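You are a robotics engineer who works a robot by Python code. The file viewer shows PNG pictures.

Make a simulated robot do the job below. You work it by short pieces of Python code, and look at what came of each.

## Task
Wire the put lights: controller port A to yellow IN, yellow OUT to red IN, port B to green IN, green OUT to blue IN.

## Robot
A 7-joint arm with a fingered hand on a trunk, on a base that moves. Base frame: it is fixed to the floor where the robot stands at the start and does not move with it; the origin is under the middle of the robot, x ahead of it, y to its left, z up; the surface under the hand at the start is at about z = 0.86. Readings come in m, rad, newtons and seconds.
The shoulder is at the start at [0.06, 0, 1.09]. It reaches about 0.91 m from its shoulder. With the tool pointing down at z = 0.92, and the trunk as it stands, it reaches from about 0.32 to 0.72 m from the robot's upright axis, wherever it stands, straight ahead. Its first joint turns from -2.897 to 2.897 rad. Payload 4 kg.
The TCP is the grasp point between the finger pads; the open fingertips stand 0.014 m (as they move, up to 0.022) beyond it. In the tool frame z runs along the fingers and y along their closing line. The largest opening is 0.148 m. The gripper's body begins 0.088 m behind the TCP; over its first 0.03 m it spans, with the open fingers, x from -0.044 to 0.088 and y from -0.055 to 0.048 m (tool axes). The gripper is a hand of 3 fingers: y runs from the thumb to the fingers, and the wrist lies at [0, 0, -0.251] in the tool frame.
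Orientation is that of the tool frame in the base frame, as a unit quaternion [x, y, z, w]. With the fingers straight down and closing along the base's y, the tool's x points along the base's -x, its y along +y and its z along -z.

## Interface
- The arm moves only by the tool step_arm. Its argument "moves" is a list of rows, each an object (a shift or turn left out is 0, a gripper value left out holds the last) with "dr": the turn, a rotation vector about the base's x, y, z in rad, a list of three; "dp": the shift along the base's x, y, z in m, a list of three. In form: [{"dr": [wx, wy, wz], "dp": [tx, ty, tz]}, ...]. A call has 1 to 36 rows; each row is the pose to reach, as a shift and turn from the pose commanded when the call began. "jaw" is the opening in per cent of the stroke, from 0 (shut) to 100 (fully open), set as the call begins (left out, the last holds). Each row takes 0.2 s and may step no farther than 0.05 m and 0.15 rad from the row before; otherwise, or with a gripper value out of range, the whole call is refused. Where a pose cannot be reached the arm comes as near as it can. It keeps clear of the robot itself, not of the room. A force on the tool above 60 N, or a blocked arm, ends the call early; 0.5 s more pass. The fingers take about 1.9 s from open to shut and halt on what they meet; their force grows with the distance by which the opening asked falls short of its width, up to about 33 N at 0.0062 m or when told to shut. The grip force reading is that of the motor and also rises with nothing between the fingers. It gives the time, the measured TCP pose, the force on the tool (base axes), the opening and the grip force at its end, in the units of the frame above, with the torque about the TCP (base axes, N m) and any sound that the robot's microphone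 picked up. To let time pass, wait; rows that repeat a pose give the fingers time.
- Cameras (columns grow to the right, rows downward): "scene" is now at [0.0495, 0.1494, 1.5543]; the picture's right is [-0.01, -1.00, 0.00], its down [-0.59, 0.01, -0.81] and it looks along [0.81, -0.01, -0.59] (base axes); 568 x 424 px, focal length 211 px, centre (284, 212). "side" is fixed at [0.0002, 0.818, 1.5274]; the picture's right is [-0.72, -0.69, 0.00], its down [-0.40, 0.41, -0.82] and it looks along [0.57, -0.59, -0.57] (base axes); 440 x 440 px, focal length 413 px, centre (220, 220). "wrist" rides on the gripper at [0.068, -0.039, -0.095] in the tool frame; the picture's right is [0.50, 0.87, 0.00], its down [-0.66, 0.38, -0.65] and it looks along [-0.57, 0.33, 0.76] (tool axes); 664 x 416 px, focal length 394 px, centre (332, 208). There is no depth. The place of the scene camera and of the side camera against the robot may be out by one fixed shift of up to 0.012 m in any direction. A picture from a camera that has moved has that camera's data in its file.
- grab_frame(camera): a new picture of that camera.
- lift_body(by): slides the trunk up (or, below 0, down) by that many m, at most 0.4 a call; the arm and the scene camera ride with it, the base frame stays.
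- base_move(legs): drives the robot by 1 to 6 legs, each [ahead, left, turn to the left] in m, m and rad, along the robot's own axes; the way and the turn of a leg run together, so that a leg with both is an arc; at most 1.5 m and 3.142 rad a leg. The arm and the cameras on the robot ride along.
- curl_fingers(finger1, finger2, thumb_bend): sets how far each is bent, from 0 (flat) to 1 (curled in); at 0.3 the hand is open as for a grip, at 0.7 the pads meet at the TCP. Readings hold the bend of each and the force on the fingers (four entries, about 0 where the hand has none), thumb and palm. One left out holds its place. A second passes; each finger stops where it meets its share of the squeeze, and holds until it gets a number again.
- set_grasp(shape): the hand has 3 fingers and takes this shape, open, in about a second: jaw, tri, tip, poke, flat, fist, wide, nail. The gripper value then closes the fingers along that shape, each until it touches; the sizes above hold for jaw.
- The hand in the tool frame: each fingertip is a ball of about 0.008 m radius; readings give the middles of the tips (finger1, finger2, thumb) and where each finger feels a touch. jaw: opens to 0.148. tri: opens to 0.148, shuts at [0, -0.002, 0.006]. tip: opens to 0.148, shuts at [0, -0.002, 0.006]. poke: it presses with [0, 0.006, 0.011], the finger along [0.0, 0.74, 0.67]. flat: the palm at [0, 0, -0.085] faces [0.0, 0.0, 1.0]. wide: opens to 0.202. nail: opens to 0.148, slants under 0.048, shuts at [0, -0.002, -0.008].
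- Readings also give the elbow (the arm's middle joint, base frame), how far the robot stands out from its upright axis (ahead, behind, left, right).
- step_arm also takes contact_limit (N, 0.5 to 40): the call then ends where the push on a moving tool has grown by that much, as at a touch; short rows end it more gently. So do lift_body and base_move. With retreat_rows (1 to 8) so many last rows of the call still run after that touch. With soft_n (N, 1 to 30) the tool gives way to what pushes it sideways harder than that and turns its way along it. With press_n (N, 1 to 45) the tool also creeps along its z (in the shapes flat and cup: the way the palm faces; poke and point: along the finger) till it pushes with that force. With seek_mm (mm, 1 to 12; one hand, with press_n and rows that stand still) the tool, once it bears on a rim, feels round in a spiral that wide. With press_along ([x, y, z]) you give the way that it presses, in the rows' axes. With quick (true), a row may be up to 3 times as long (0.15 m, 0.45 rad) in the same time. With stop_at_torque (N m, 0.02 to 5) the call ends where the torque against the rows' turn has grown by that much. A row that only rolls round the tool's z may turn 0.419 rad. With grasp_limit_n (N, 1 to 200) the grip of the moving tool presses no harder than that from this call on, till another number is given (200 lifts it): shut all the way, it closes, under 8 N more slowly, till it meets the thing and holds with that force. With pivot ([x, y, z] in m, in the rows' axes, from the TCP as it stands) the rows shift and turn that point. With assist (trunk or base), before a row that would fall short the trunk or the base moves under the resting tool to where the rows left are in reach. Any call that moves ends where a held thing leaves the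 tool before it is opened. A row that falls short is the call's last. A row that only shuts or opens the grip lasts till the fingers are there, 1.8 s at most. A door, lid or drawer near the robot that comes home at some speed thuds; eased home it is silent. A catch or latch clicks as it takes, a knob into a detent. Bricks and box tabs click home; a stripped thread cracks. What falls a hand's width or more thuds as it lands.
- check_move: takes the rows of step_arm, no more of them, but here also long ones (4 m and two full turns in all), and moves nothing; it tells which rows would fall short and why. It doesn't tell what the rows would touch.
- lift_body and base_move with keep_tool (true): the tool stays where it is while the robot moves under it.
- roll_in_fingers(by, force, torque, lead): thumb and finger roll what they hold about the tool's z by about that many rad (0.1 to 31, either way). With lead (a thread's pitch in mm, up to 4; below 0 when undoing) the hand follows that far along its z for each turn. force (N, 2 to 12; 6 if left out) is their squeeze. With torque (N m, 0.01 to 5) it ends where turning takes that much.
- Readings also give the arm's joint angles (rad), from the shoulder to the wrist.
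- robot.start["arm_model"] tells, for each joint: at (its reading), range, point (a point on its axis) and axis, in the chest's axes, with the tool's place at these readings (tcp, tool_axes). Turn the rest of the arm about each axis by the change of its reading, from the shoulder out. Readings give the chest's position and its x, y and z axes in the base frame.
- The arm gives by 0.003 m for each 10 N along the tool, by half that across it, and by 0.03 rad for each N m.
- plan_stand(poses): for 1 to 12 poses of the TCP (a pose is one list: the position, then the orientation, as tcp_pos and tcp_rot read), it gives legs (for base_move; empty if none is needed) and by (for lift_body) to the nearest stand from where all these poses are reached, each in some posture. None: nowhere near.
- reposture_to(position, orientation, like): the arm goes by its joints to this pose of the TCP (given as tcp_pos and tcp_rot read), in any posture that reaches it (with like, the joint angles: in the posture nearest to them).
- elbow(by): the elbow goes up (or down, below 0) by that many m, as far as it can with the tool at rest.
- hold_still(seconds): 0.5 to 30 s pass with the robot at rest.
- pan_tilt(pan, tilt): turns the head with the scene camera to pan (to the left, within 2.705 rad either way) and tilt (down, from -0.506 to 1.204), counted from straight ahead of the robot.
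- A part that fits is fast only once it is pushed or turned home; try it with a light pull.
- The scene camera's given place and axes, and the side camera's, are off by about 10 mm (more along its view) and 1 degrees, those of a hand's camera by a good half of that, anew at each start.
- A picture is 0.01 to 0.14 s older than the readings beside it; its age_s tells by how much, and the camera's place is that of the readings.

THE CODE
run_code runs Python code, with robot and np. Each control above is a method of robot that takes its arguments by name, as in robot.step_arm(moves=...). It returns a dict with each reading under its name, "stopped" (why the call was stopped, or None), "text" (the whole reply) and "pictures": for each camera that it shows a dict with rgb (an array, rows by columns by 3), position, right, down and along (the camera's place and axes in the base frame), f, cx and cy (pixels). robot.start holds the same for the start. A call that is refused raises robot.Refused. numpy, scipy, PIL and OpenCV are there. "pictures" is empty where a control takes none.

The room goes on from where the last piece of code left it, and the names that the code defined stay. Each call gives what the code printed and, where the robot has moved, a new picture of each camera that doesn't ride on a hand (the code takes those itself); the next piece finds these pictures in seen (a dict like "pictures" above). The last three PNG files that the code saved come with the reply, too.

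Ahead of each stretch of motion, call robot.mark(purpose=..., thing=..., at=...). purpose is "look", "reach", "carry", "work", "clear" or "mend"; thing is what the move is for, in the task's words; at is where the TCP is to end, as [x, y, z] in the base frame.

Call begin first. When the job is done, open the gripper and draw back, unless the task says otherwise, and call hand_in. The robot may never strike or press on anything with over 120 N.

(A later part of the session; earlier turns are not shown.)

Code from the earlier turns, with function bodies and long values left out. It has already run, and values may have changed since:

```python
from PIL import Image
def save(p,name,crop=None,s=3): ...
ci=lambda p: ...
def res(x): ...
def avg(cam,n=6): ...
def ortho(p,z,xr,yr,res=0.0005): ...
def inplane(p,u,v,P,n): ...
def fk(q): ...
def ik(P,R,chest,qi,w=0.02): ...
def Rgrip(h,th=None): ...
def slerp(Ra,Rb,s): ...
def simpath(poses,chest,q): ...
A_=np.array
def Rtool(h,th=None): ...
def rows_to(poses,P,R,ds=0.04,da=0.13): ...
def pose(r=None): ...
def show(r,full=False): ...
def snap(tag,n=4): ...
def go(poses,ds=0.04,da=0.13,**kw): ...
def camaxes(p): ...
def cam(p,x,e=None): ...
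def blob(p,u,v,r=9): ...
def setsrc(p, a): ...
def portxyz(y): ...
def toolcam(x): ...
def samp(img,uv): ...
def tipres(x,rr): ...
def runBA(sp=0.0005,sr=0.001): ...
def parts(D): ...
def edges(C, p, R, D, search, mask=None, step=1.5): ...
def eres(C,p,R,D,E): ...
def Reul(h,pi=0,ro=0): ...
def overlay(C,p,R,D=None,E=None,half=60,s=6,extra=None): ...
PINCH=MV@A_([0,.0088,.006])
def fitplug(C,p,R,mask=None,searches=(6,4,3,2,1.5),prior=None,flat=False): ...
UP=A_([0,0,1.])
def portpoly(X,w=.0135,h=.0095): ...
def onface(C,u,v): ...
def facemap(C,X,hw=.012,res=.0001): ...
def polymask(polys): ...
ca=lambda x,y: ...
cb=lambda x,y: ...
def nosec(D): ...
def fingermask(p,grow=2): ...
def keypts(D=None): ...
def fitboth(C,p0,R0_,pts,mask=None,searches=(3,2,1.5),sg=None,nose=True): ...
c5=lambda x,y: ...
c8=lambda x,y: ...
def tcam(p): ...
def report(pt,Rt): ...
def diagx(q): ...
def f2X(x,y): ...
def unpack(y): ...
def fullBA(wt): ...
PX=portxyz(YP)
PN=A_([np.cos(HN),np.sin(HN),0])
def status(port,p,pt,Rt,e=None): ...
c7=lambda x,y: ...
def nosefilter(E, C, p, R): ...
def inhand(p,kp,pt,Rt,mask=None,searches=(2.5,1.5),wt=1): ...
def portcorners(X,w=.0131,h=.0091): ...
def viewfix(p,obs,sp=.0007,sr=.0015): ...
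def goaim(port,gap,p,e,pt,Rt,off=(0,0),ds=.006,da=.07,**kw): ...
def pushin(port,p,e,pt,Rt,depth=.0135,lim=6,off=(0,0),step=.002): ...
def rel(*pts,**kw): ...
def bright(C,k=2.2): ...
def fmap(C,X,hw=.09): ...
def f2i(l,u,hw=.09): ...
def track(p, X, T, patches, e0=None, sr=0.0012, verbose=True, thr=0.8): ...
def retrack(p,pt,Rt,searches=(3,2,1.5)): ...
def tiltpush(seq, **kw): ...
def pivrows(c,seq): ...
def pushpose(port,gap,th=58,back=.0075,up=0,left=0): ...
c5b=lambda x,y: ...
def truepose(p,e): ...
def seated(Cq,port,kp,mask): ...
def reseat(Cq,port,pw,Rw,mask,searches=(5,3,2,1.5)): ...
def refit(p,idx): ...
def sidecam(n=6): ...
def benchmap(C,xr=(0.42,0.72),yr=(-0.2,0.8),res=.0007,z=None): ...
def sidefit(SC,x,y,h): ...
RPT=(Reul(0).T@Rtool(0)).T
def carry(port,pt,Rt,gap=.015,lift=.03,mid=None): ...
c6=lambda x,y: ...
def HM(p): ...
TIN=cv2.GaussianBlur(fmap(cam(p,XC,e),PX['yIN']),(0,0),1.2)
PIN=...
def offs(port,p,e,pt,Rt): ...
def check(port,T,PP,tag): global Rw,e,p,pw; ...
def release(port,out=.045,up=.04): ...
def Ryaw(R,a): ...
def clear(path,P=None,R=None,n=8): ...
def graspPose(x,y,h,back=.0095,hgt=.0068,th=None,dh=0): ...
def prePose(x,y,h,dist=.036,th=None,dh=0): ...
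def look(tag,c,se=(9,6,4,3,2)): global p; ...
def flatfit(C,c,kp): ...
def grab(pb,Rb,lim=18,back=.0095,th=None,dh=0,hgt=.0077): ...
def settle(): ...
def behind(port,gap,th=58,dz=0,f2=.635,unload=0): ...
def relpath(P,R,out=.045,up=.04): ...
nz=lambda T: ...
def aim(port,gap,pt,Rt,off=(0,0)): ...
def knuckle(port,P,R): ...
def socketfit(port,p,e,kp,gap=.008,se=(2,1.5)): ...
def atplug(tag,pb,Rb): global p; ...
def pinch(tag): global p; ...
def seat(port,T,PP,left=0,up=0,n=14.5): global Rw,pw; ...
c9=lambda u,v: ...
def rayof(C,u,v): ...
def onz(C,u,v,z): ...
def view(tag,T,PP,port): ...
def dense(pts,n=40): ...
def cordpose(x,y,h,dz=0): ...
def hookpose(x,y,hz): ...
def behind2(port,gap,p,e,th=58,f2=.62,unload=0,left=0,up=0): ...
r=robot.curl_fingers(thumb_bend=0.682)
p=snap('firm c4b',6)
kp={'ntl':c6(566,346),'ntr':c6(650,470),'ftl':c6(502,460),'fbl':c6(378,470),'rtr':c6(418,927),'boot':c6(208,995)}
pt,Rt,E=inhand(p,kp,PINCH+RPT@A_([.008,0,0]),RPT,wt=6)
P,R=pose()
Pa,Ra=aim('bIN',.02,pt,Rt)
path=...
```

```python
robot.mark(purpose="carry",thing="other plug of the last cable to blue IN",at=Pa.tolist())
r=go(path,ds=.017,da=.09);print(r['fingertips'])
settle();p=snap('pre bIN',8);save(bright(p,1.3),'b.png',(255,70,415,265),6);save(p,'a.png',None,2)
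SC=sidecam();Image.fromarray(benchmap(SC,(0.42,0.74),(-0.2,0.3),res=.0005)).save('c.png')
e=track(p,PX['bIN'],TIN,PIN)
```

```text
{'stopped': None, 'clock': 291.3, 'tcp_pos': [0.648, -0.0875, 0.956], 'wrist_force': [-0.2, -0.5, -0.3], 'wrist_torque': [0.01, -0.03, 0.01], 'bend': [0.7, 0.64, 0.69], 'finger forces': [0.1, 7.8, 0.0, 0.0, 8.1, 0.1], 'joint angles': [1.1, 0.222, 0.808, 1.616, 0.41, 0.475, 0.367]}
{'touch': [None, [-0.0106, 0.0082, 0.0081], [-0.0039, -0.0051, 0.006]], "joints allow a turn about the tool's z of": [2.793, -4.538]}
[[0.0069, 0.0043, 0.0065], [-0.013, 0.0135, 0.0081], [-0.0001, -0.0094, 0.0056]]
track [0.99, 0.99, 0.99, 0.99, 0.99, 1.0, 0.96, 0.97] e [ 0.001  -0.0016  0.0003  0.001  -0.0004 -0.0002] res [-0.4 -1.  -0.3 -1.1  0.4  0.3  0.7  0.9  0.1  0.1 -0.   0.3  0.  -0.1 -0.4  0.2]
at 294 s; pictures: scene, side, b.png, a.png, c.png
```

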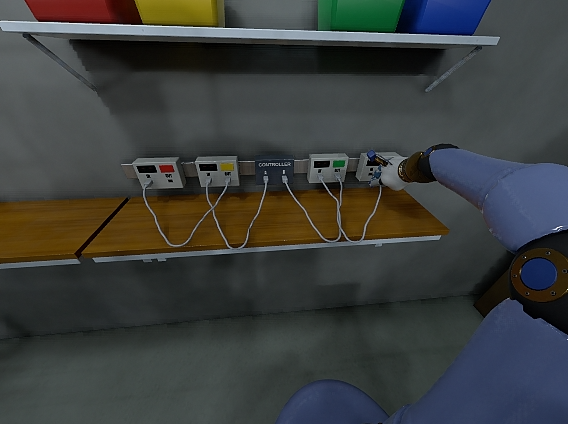

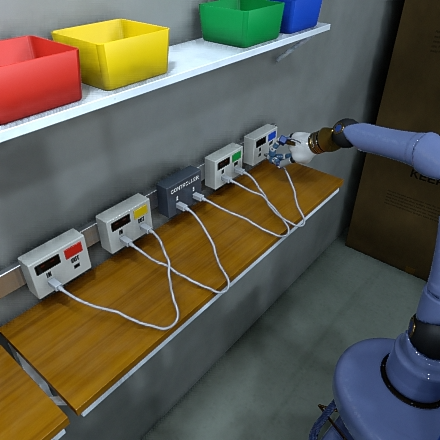

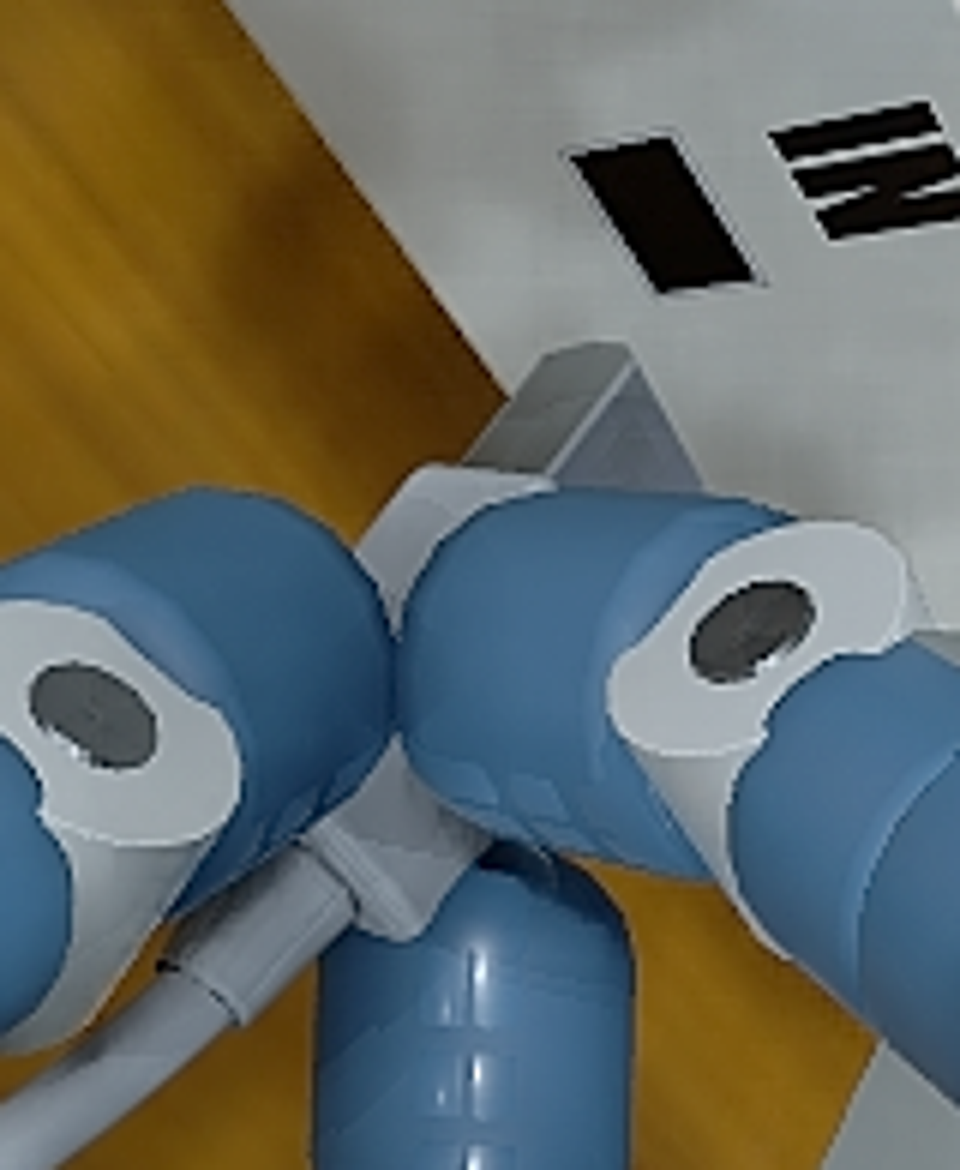

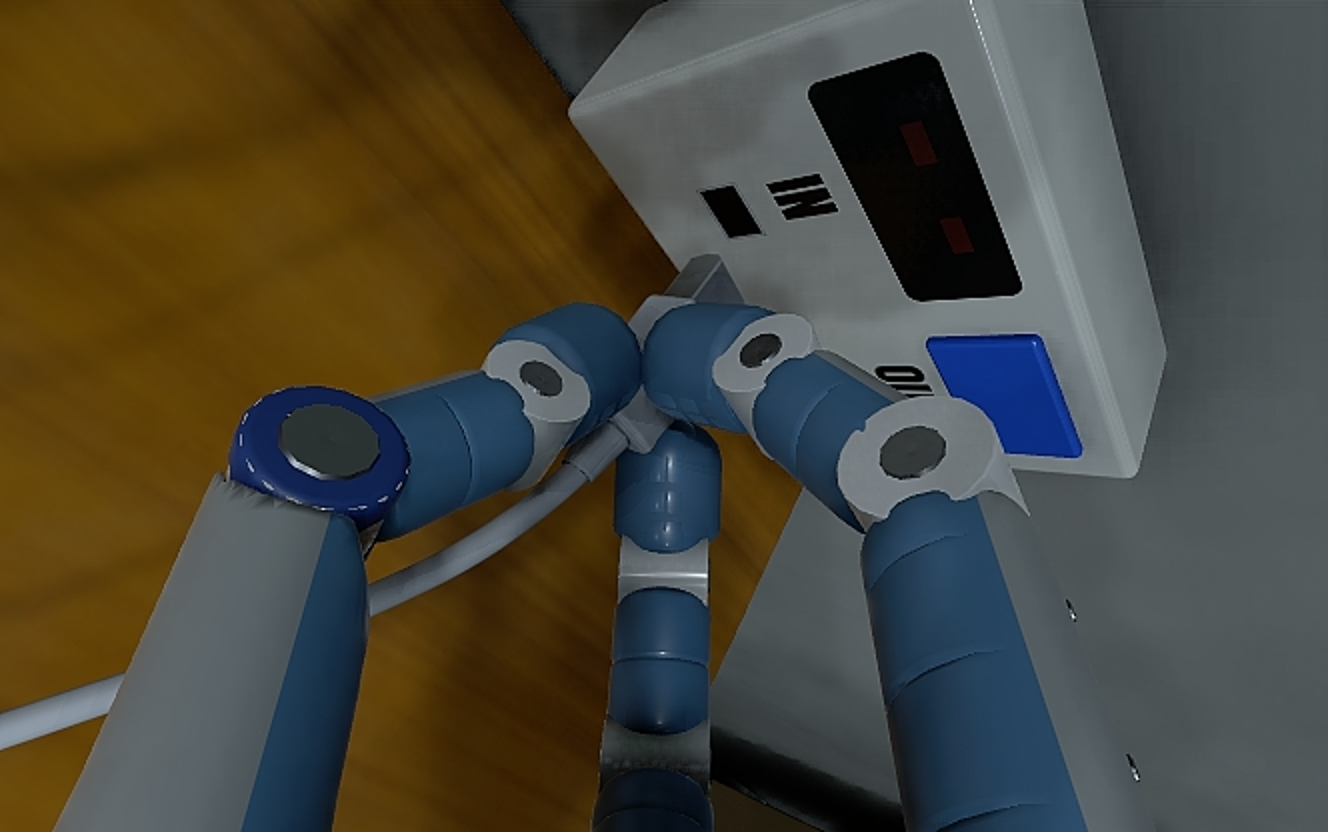

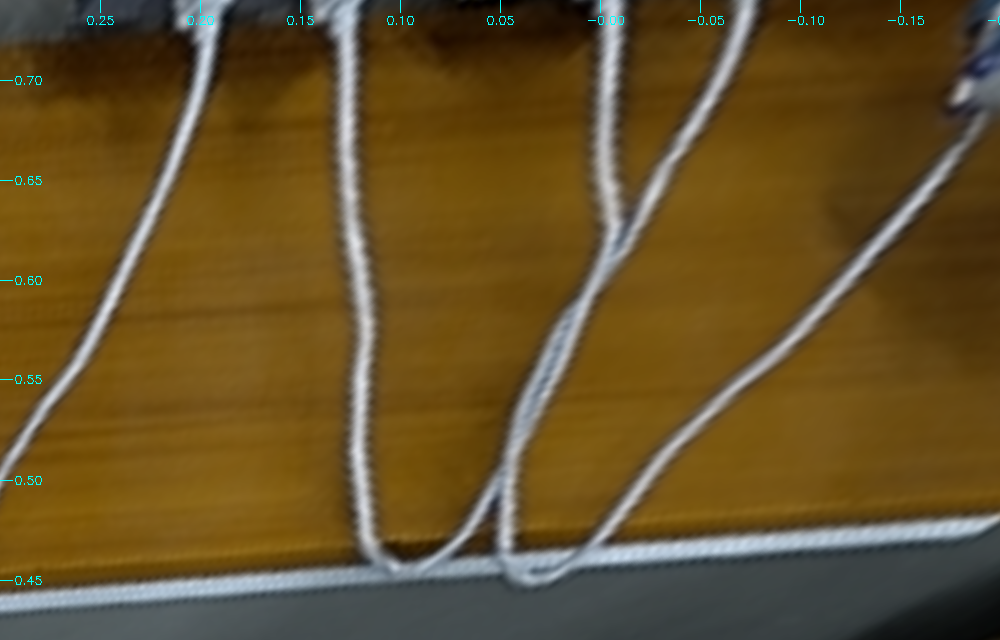

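```python
kp={'ntl':c6(637,360),'nbl':c6(545,358),'ftl':c6(556,482),'fbl':c6(420,466),'rtr':c6(408,942),'boot':c6(195,992)}
pt,Rt,E=inhand(p,kp,pt,Rt,wt=6)
Image.fromarray(overlay(bright(tcam(p),1.3),pt,Rt,E=E,half=80,s=6)).save('a.png')
print(offs('bIN',p,e,pt,Rt))
for pit in (0,-3,-5):
    PITCH=pit
    print(pit,[knuckle('bIN',*aim('bIN',g,pt,Rt))+3 for g in (.015,.004,-.006,-.009)])
```

```text
corner res [[-0.5, 0.2], [0.6, -1.2], [-1.3, 0.1], [0.5, -0.8], [1.0, 0.4], [0.7, 0.3]]
plug in V [0.0041 0.0016 0.0164] yaw,pitch,roll deg [  3.4126 -10.1753   5.2486] nose V [ 0.0026 -0.0151  0.0347]
  tip in plug frame [-0.0006  0.0052  0.0133]
  tip in plug frame [-0.0089 -0.0132  0.0047]
  tip in plug frame [-0.0094  0.0131  0.0035]
  touch [-0.009  -0.0075  0.0037]
  touch [-0.0102  0.0075  0.003 ]
nose-port mm (in, left, up) [-18.73  -2.02   5.54] yaw,pitch,roll [ 0.1 -8.8  5.9]
[-18.7264  -2.022    5.5407]
0 [np.float64(26.0), np.float64(15.0), np.float64(5.0), np.float64(2.0)]
-3 [np.float64(28.3), np.float64(17.3), np.float64(7.3), np.float64(4.3)]
-5 [np.float64(29.8), np.float64(18.8), np.float64(8.8), np.float64(5.8)]
at 294 s; pictures: a.png
```

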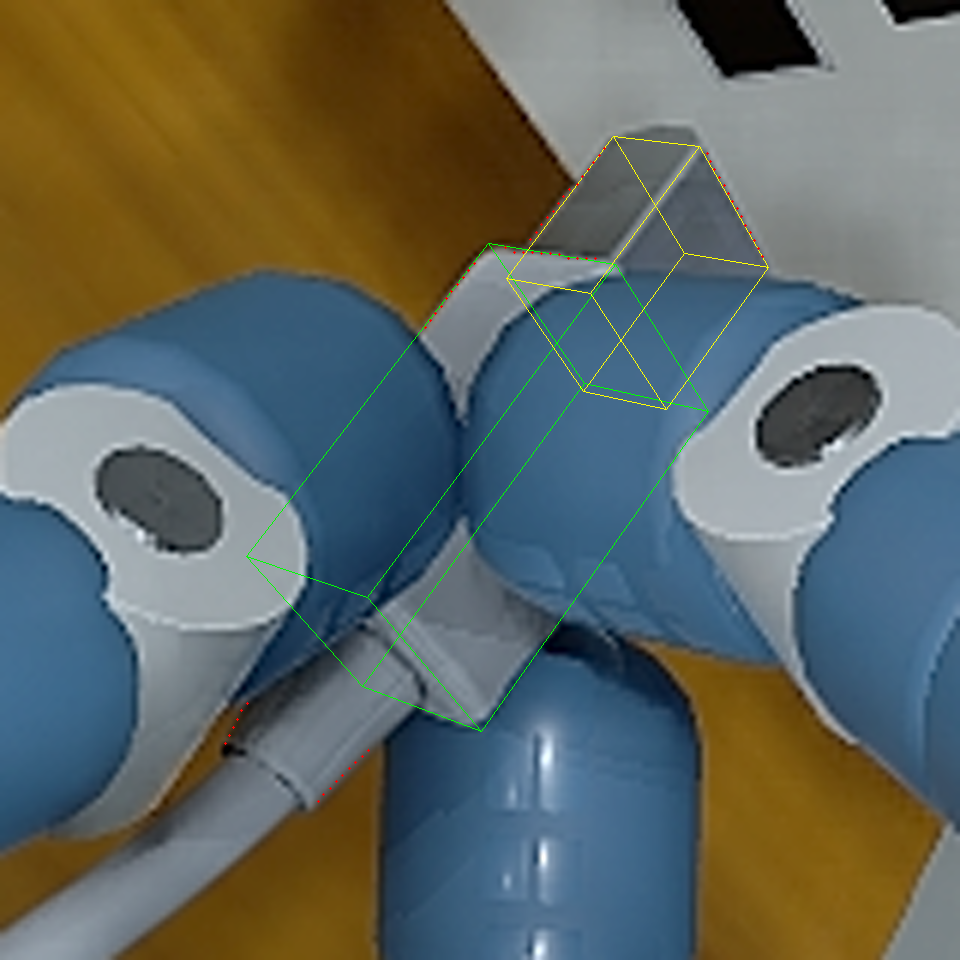

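```python
PITCH=-4
robot.mark(purpose="work",thing="plug into blue IN",at=aim('bIN',-.006,pt,Rt)[0].tolist())
r=goaim('bIN',.0045,p,e,pt,Rt,off=(.0002,0),ds=.005,da=.04);print(r['fingertips'])
settle();p=snap('near bIN',8);save(bright(p,1.3),'b.png',(255,70,415,265),6)
e=track(p,PX['bIN'],TIN,PIN)
print(offs('bIN',p,e,pt,Rt))
Image.fromarray(overlay(bright(tcam(p),1.3),pt,Rt,E=E,half=80,s=6)).save('a.png')
```

```text
{'stopped': None, 'clock': 295.4, 'tcp_pos': [0.6652, -0.0826, 0.9513], 'wrist_force': [0.4, 0.6, 0.4], 'wrist_torque': [-0.01, 0.0, 0.0], 'bend': [0.7, 0.64, 0.69], 'finger forces': [0.1, 7.7, 0.0, 0.0, 8.1, 0.0], 'joint angles': [0.859, 0.251, 0.637, 1.52, 0.087, 0.525, 0.62]}
{'touch': [None, [-0.0113, 0.0079, 0.0084], [-0.003, -0.0051, 0.0064]], "joints allow a turn about the tool's z of": [2.618, -4.363]}
[[0.0069, 0.0043, 0.0065], [-0.0136, 0.0125, 0.0077], [-0.0001, -0.0094, 0.0056]]
track [0.97, 0.96, 0.98, 1.0, 0.99, 1.0, 0.95, 0.97] e [-0.0003 -0.002   0.0019  0.0009 -0.0003 -0.    ] res [-0.  -0.3 -1.6 -2.4  0.7  0.5  0.3  0.7  0.3  0.3 -0.2 -0.1  0.2  0.1 -0.   0.2]
nose-port mm (in, left, up) [-3.27 -0.14 -0.06] yaw,pitch,roll [ 0.  -3.9 -0.1]
[-3.2658 -0.1356 -0.0563]
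at 297 s; pictures: scene, side, b.png, a.png
```

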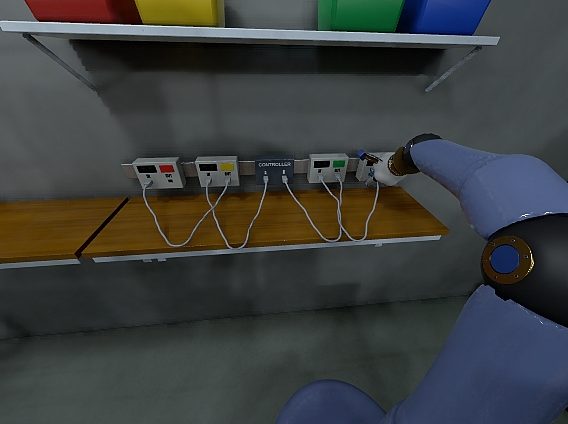

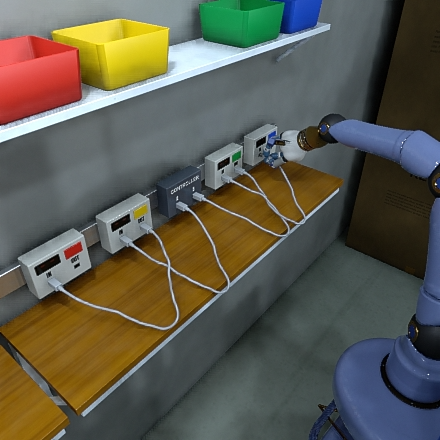

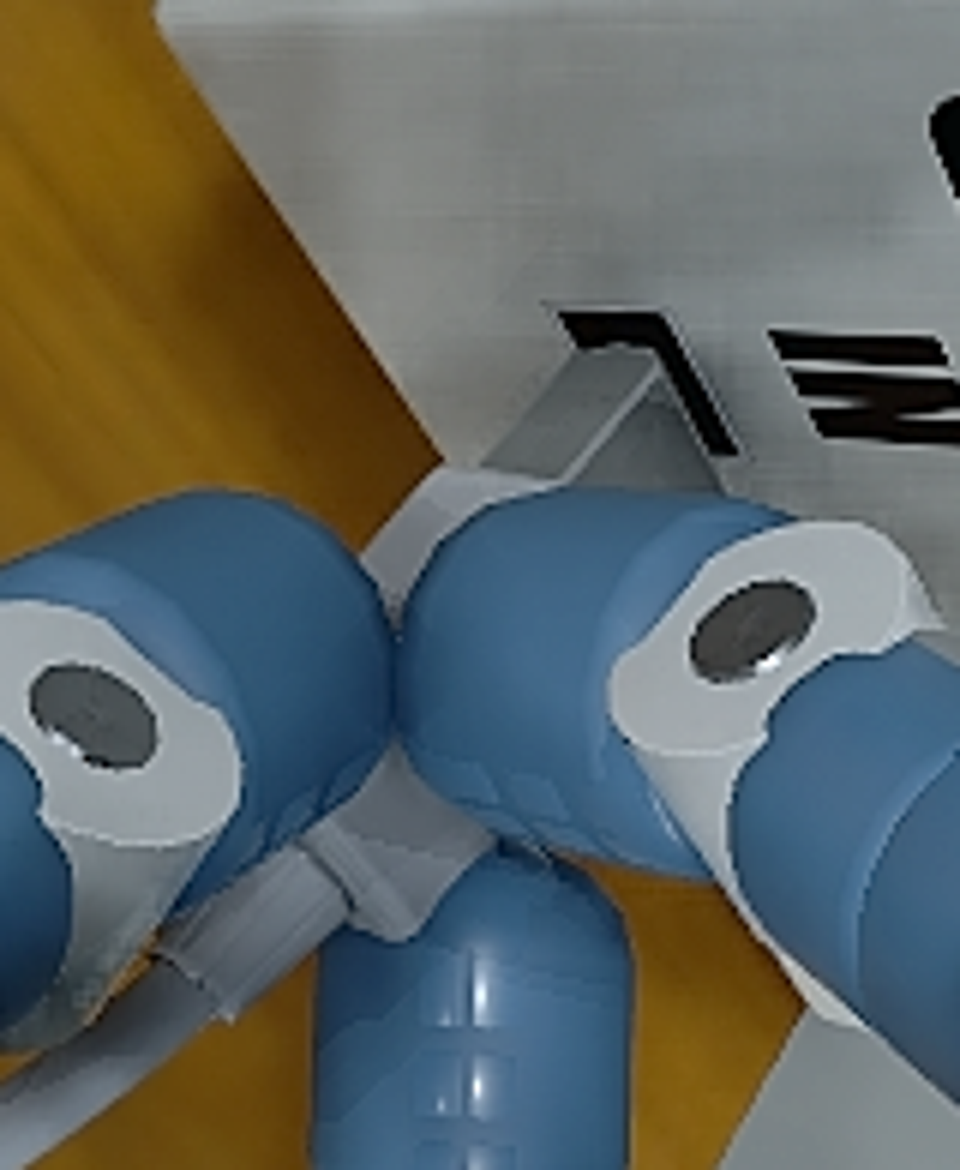

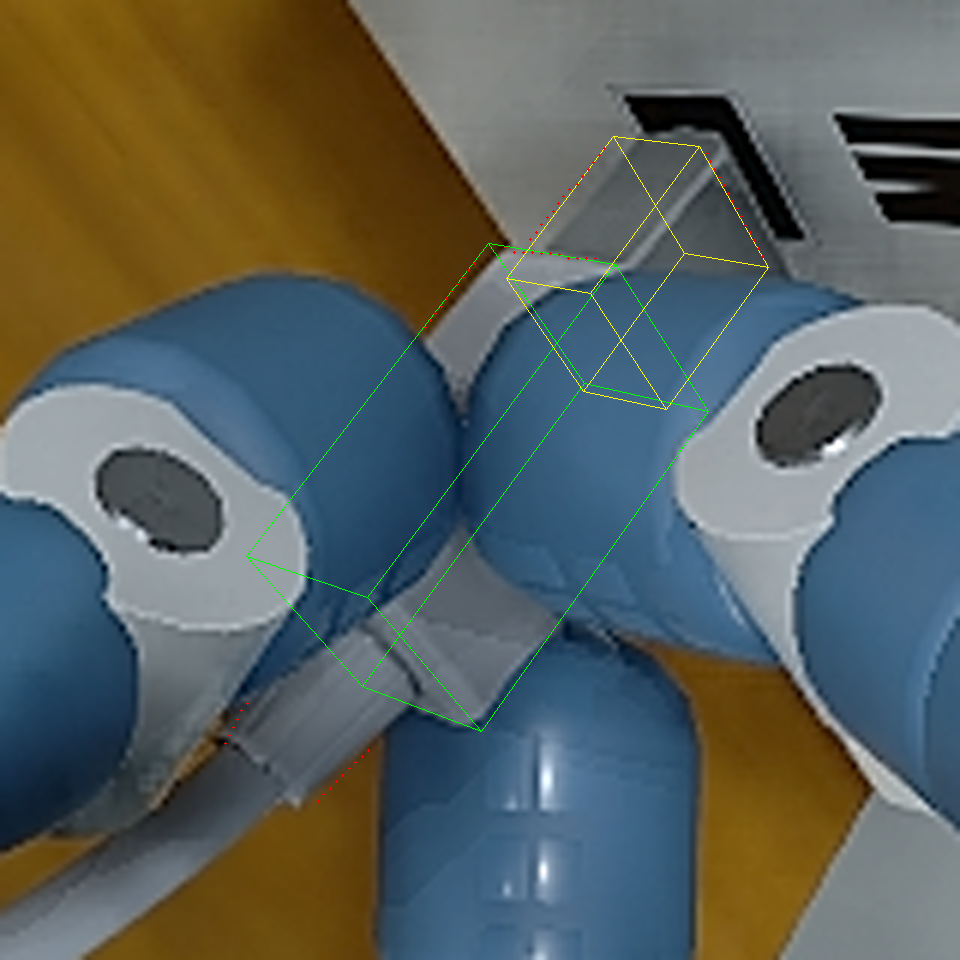

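```python
kp={'ntl':c6(660,368),'nbl':c6(568,362),'fbl':c6(437,468),'rtr':c6(404,944),'boot':c6(188,986)}
pt,Rt,E=inhand(p,kp,pt,Rt,wt=6)
Image.fromarray(overlay(bright(tcam(p),1.3),pt,Rt,E=E,half=80,s=6)).save('a.png')
print(offs('bIN',p,e,pt,Rt),knuckle('bIN',*truepose(p,e))+3)
```

```text
corner res [[-0.1, 0.0], [1.4, -1.5], [1.0, -1.3], [0.5, 0.6], [-0.0, 0.2]]
plug in V [0.004  0.001  0.0158] yaw,pitch,roll deg [  2.6505 -14.0106   4.8926] nose V [ 0.0029 -0.0168  0.033 ]
  tip in plug frame [0.0003 0.0049 0.0126]
  tip in plug frame [-0.0094 -0.0129  0.0039]
  tip in plug frame [-0.0092  0.0129  0.0035]
  touch [-0.0089 -0.0079  0.0027]
  touch [-0.0091  0.0076  0.0032]
nose-port mm (in, left, up) [-3.57 -0.13  2.4 ] yaw,pitch,roll [-0.4 -7.8 -0.6]
[-3.5742 -0.1309  2.3984] 17.3
at 297 s; pictures: a.png
```

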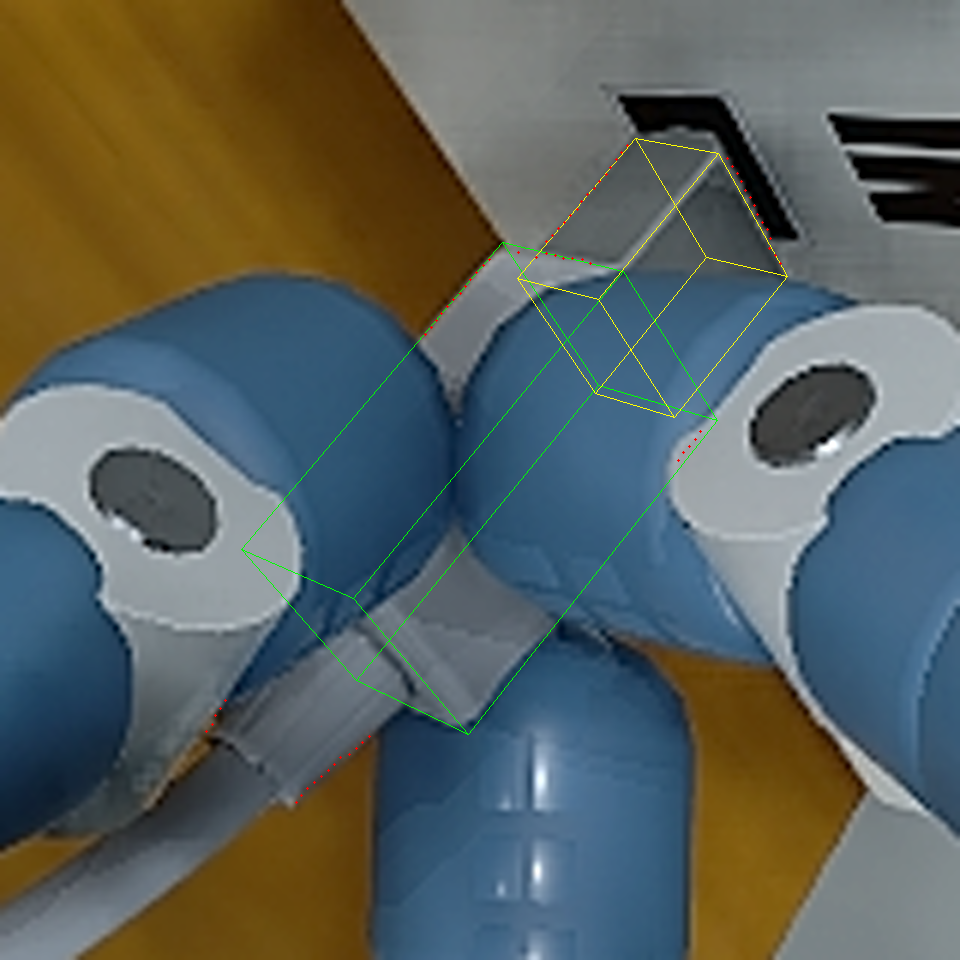

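```python
PITCH=-6.5
r=goaim('bIN',.0028,p,e,pt,Rt,off=(.0001,0),ds=.002,da=.02);print(r['fingertips'])
settle();p=snap('near bIN2',8);save(bright(p,1.3),'b.png',(255,70,415,265),6)
e=track(p,PX['bIN'],TIN,PIN)
print(offs('bIN',p,e,pt,Rt))
Image.fromarray(overlay(bright(tcam(p),1.3),pt,Rt,E=E,half=80,s=6)).save('a.png')
```

```text
{'stopped': None, 'clock': 300.5, 'tcp_pos': [0.6637, -0.0831, 0.952], 'wrist_force': [0.1, -0.4, 0.2], 'wrist_torque': [0.06, 0.0, 0.02], 'bend': [0.7, 0.64, 0.69], 'finger forces': [0.5, 7.6, 0.0, 0.0, 8.0, 0.1], 'joint angles': [0.848, 0.265, 0.632, 1.489, 0.079, 0.572, 0.627]}
{'touch': [[0.0031, -0.0004, 0.0098], [-0.0109, 0.0085, 0.0078], [-0.0032, -0.0051, 0.0066]], "joints allow a turn about the tool's z of": [2.618, -4.363]}
[[0.0069, 0.0043, 0.0065], [-0.0136, 0.0125, 0.0077], [-0.0001, -0.0094, 0.0056]]
track [0.98, 0.99, 0.98, 1.0, 0.99, 1.0, 0.94, 0.97] e [ 0.0012 -0.0013  0.0004  0.0011 -0.0004  0.    ] res [-0.  -0.8 -0.3 -1.3  0.1  0.2  0.2  0.9 -0.1  0.2 -0.2 -0.2  0.6  0.2 -0.3  0.2]
nose-port mm (in, left, up) [-3.65  0.38  0.59] yaw,pitch,roll [-0.  -6.4  0.1]
[-3.6542  0.3766  0.5884]
at 302 s; pictures: scene, side, b.png, a.png
```

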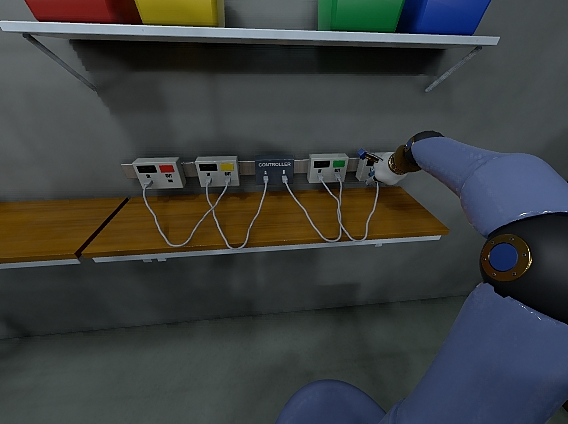

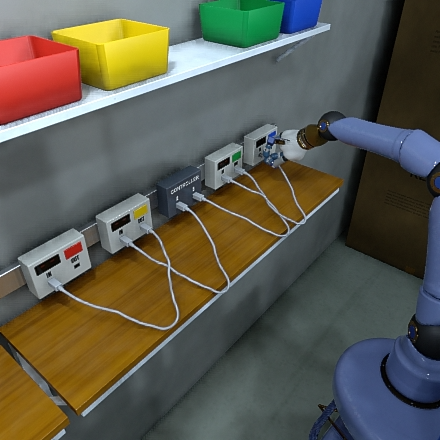

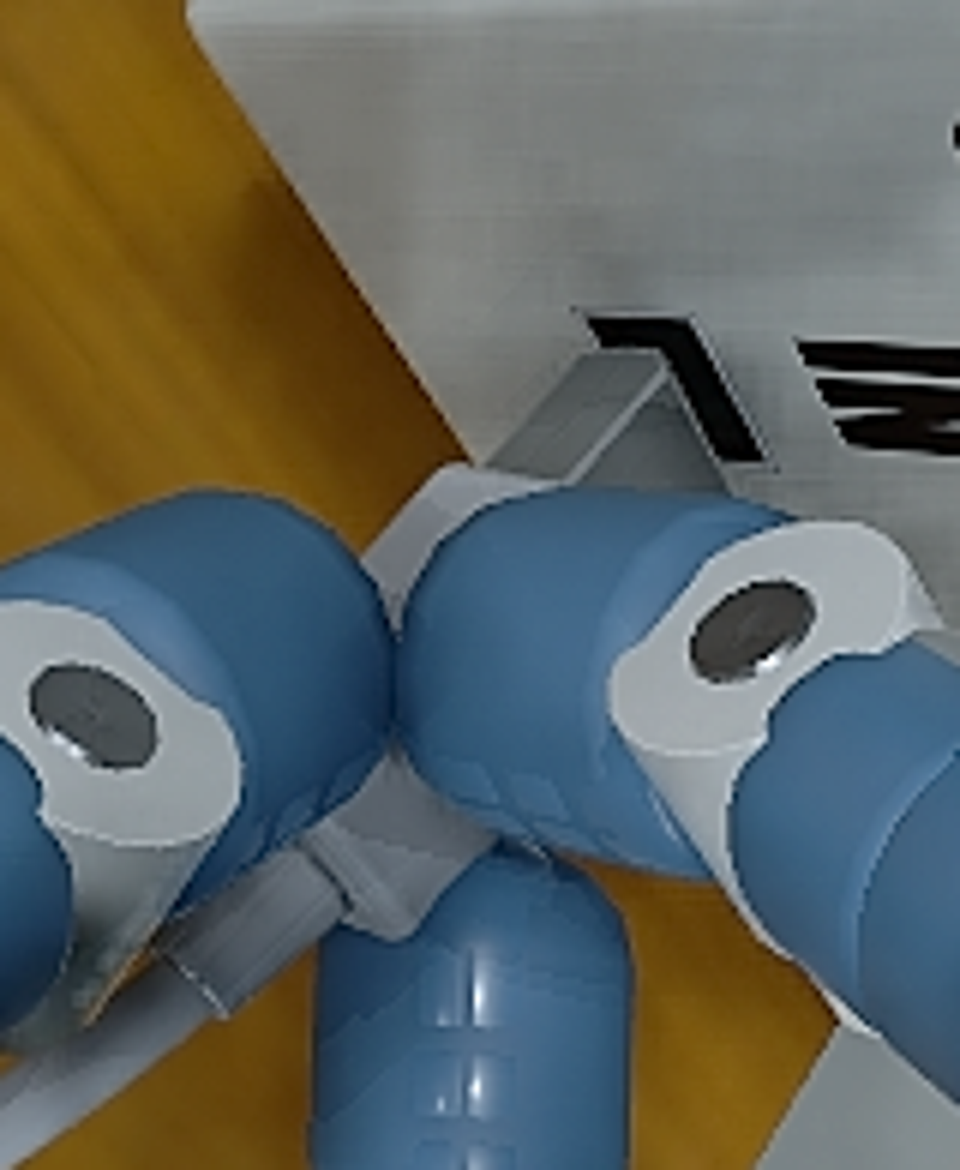

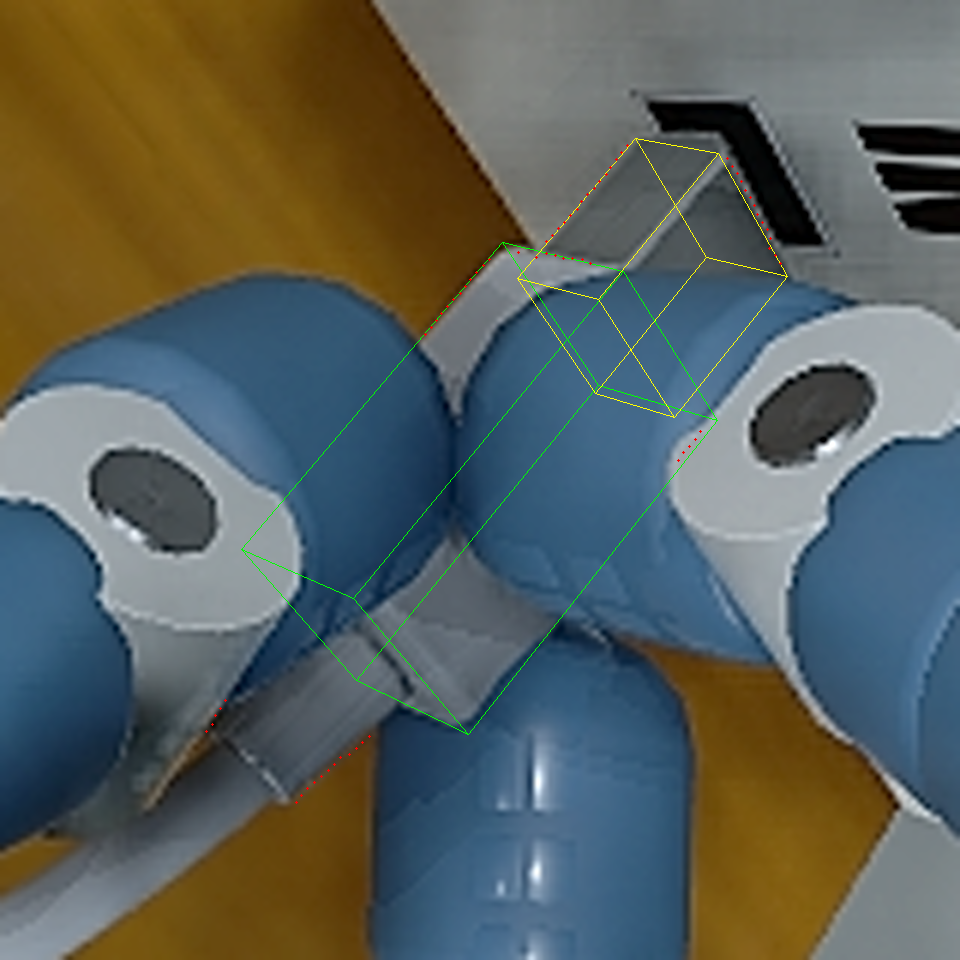

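```python
r=rel((1.2,-.2,-1.0),(3,-.2,-1.1),(4.7,-.2,-1.1),(6.4,-.2,-.9),contact_limit=3);print(r['fingertips'])
settle();p=snap('in bIN',8);save(bright(p,1.3),'b.png',(255,70,415,265),6)
e=track(p,PX['bIN'],TIN,PIN)
print(offs('bIN',p,e,pt,Rt),knuckle('bIN',*truepose(p,e))+3)
```

```text
{'stopped': None, 'clock': 306.0, 'tcp_pos': [0.6706, -0.0834, 0.9505], 'wrist_force': [-0.7, -1.9, 0.1], 'wrist_torque': [0.02, -0.01, -0.06], 'bend': [0.7, 0.67, 0.66], 'finger forces': [0.1, 4.5, 0.0, 0.1, 3.5, 0.0], 'joint angles': [0.827, 0.281, 0.621, 1.471, 0.058, 0.572, 0.644]}
{'touch': [None, [-0.01, 0.0015, 0.0071], [-0.0035, -0.0128, 0.0058]], "joints allow a turn about the tool's z of": [2.618, -4.363]}
[[0.006, 0.0046, 0.0054], [-0.012, 0.007, 0.0071], [-0.0001, -0.0181, 0.0066]]
track [0.88, 0.61, 0.97, 1.0, 0.5, 0.96, 0.93, 0.97] e [-0.0003 -0.0011  0.0004  0.0013 -0.0003 -0.0006] res [-1.2 -1.7  1.   0.5  0.7  0.4 -1.9  0.3  0.3 -0.5  0.5  0.6]
nose-port mm (in, left, up) [ 1.69 -0.07 -0.94] yaw,pitch,roll [ 0.1 -6.3  0.2]
[ 1.6869 -0.0696 -0.9446] 11.0
at 306 s; pictures: scene, side, b.png
```

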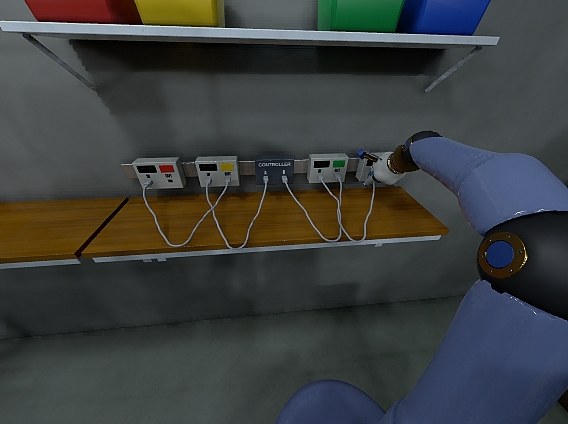

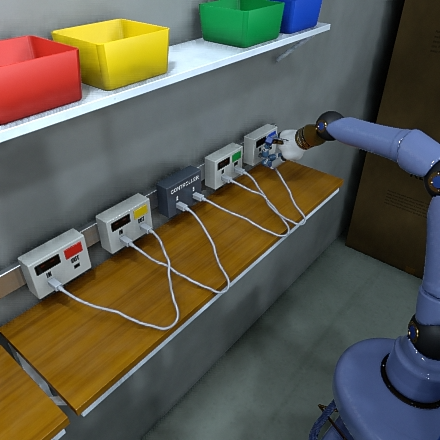

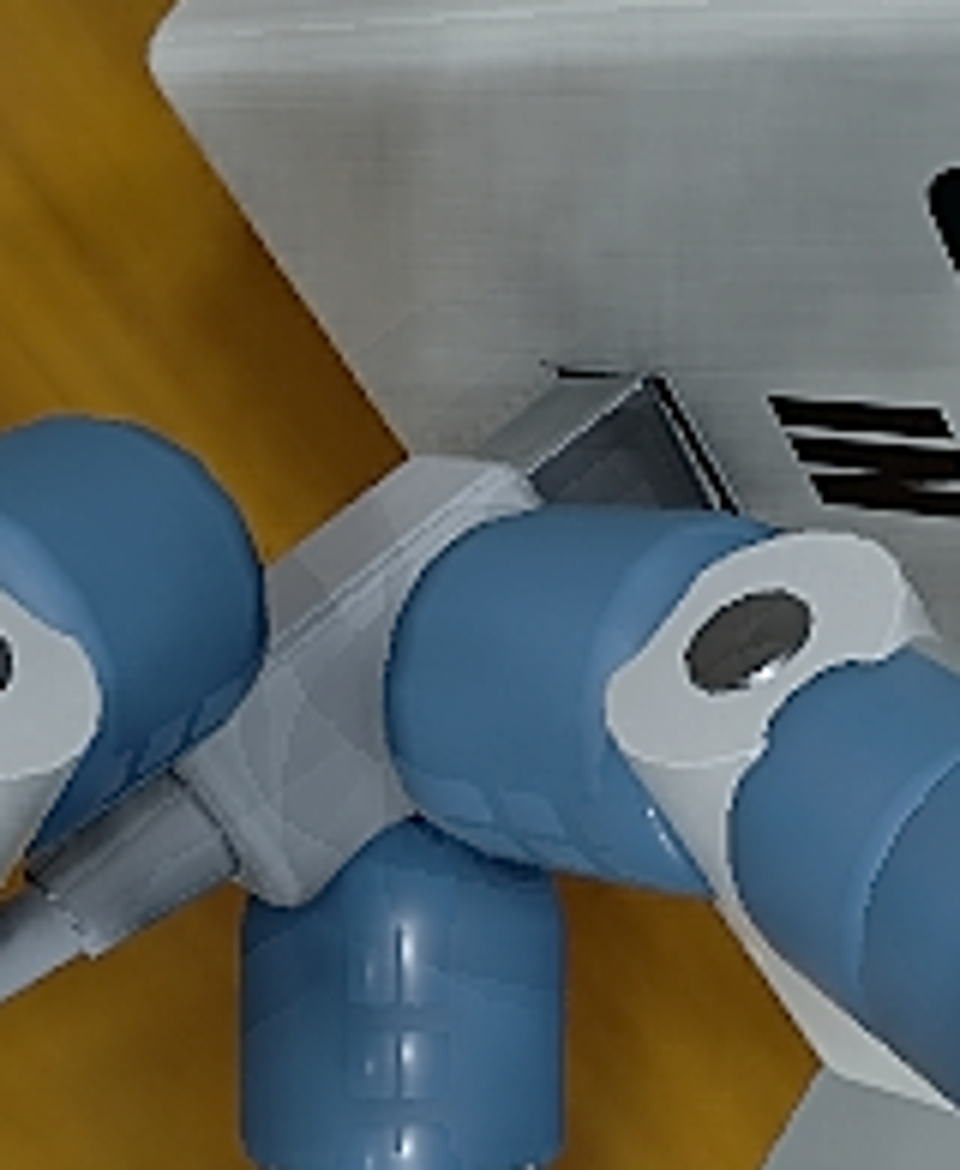

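```python
print(r['text'])
kp={'ftl':c6(518,466),'fbl':c6(410,456),'rtr':c6(285,908),'rtl':c6(180,765),'boot':c6(58,918),'ntl':c6(645,380)}
pt2,Rt2,E2=inhand(p,kp,pt,Rt,wt=6)
print(offs('bIN',p,e,pt2,Rt2))
Image.fromarray(overlay(bright(tcam(p),1.3),pt2,Rt2,E=E2,half=90,s=6)).save('a.png')
save(bright(p,1.3),'b.png',None,2)
```

```text
clock: 306.0
tcp_pos: [0.6706, -0.0834, 0.9505]
tcp_rot: [0.864, 0.265, 0.404, 0.143]
wrist_force: [-0.7, -1.9, 0.1]
wrist_torque: [0.02, -0.01, -0.06]
finger_gap: 0.0077
finger_force: 4.1
shape: fingers
bend: [0.7, 0.67, 0.66]
finger forces: [0.1, 4.5, 0.0, 0.1, 3.5, 0.0]
fingertips: [[0.006, 0.0046, 0.0054], [-0.012, 0.007, 0.0071], [-0.0001, -0.0181, 0.0066]]
touch: [-, [-0.01, 0.0015, 0.0071], [-0.0035, -0.0128, 0.0058]]
joint angles: [0.827, 0.281, 0.621, 1.471, 0.058, 0.572, 0.644]
elbow: [0.1583, 0.0008, 1.1133]
joints allow a turn about the tool's z of: [2.618, -4.363]
trunk travel left (down, up): [-0.235, 0.355]
robot x, y, heading: [0.0024, 0.0756, -0.002]
stands out: [0.69, 0.285, 0.329, 0.299]
chest position: [0.0005, 0.073, 0.8001]
chest axes: [[1.0, 0.0004, 0.0], [-0.0004, 1.0, 0.0001], [0.0, -0.0001, 1.0]]
head pan, tilt: [-0.014, 0.628]
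corner res [[-0.3, 0.9], [2.5, -0.8], [1.2, 1.0], [-0.7, -4.5], [0.3, -0.7], [0.4, -0.4]]
plug in V [-0.0006  0.0029  0.0143] yaw,pitch,roll deg [ -6.9657 -20.5042  -1.5058] nose V [ 0.0022 -0.0167  0.0292]
  tip in plug frame [ 0.0031 -0.0022  0.0132]
  tip in plug frame [-0.006  -0.0137  0.0023]
  tip in plug frame [-0.0112  0.0136  0.0033]
  touch [-0.0075 -0.008   0.0021]
  touch [-0.0112  0.0073  0.0033]
nose-port mm (in, left, up) [-1.25  0.95  1.27] yaw,pitch,roll [ -8.6 -13.7  -7.5]
[-1.2536  0.9513  1.2727]
at 306 s; pictures: a.png, b.png
```

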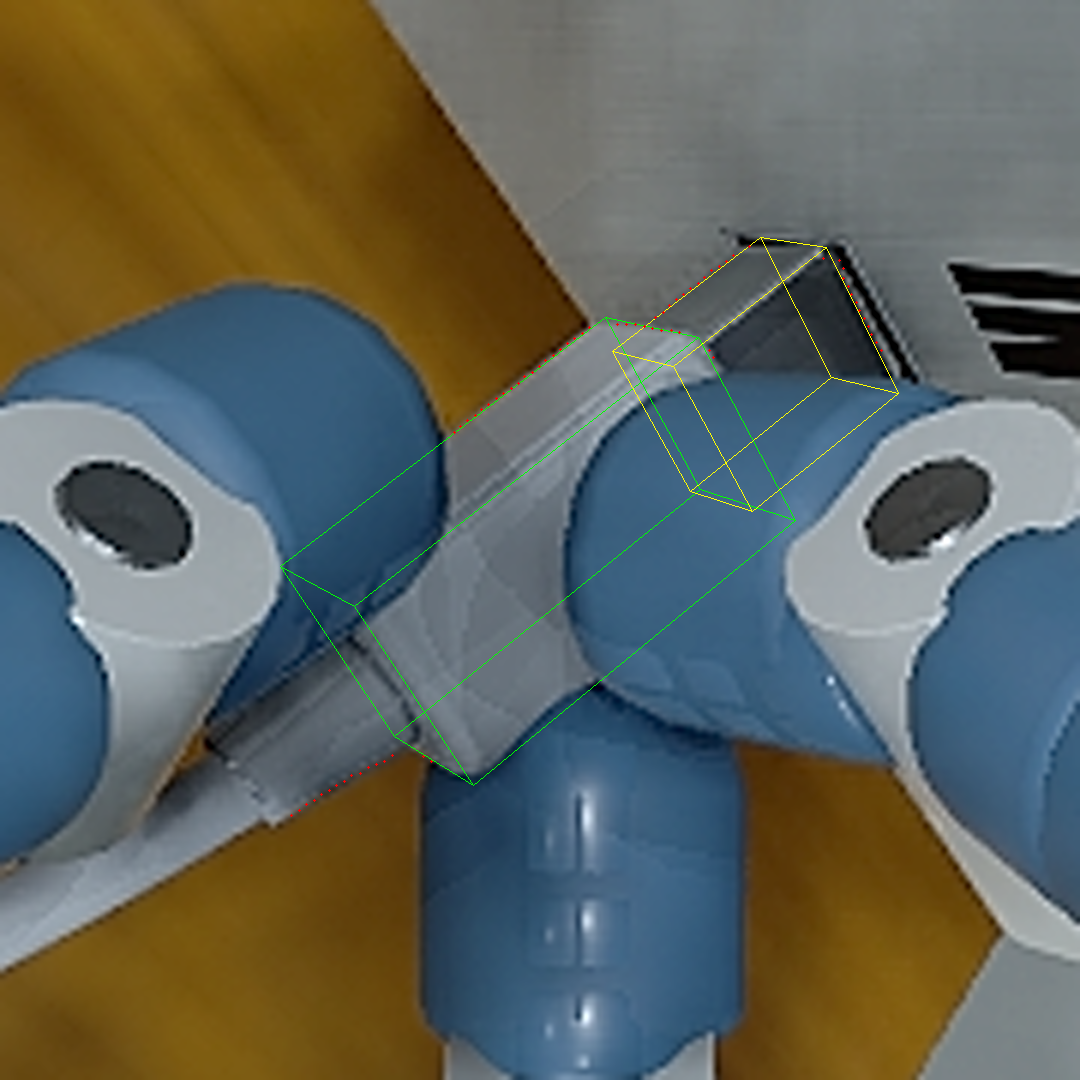

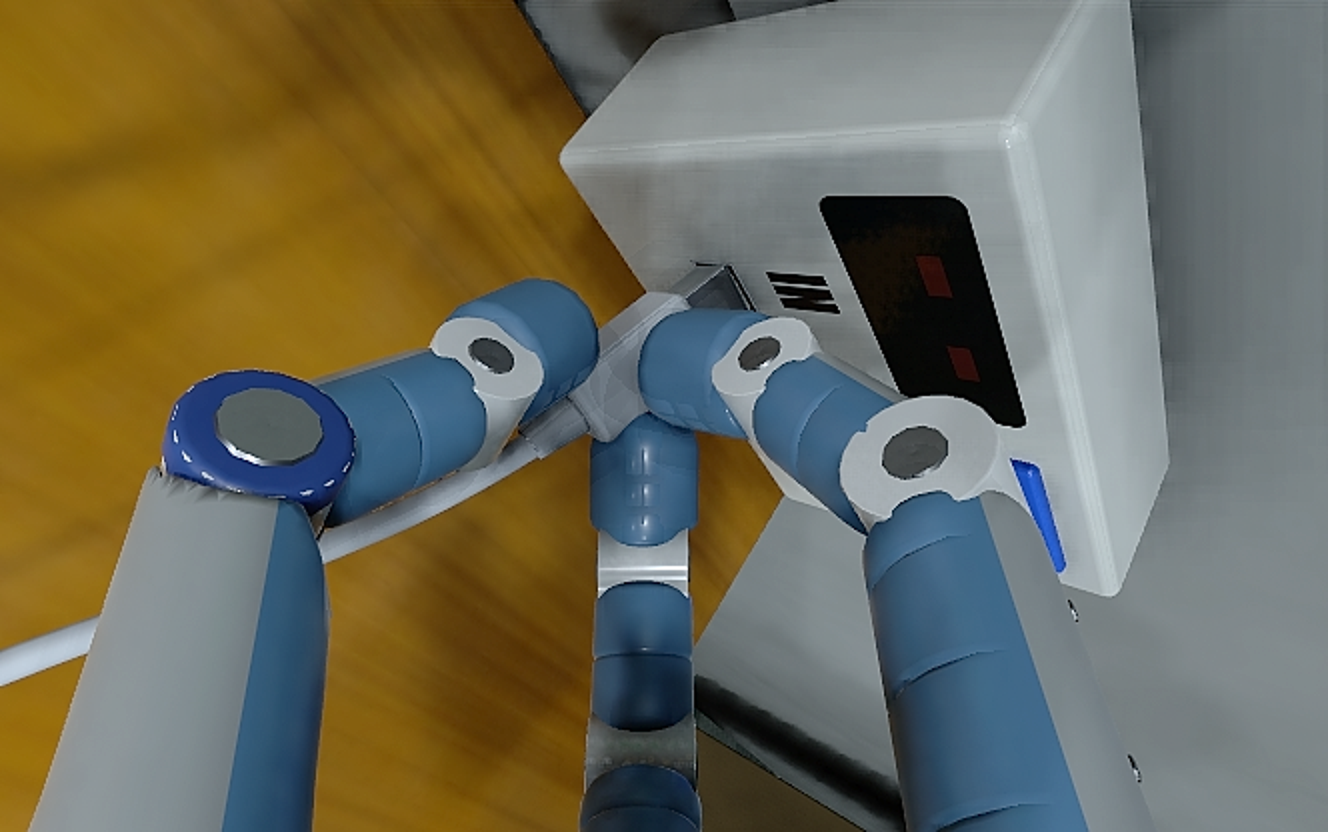

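```python
robot.mark(purpose="mend",thing="plug at blue IN (pinch slackened)",at=pose()[0].tolist())
r=robot.curl_fingers(thumb_bend=0.684);show(r);print(r['fingertips'])
p=snap('refirm bIN',8);save(bright(p,1.3),'b.png',(255,70,415,265),6)
e=track(p,PX['bIN'],TIN,PIN)
print(offs('bIN',p,e,pt,Rt))
```

```text
{'stopped': None, 'clock': 307.3, 'tcp_pos': [0.6704, -0.0835, 0.9502], 'wrist_force': [-1.1, -0.5, 0.7], 'wrist_torque': [0.04, -0.02, -0.04], 'bend': [0.7, 0.65, 0.68], 'finger forces': [0.0, 3.8, 0.0, 0.1, 3.3, 0.0], 'joint angles': [0.829, 0.281, 0.623, 1.471, 0.061, 0.571, 0.641]}
{'mean force': [-2.01, 0.25, 0.05], 'touch': [None, [-0.0094, 0.0029, 0.0069], [-0.0041, -0.0112, 0.0082]]}
[[0.0059, 0.0044, 0.0063], [-0.0129, 0.0083, 0.0066], [-0.0003, -0.0159, 0.0079]]
track [0.89, 0.8, 0.98, 1.0, 0.59, 1.0, 0.93, 0.96] e [-0.0004 -0.0009  0.0004  0.0004 -0.0002 -0.0004] res [-0.3 -0.6  0.7  0.3  0.3  0.2 -0.3  0.1 -0.1 -0.6 -0.1  0.7]
nose-port mm (in, left, up) [ 1.41  0.07 -1.24] yaw,pitch,roll [ 0.1 -6.3  0.2]
[ 1.4128  0.0708 -1.2433]
at 308 s; pictures: scene, side, b.png
```

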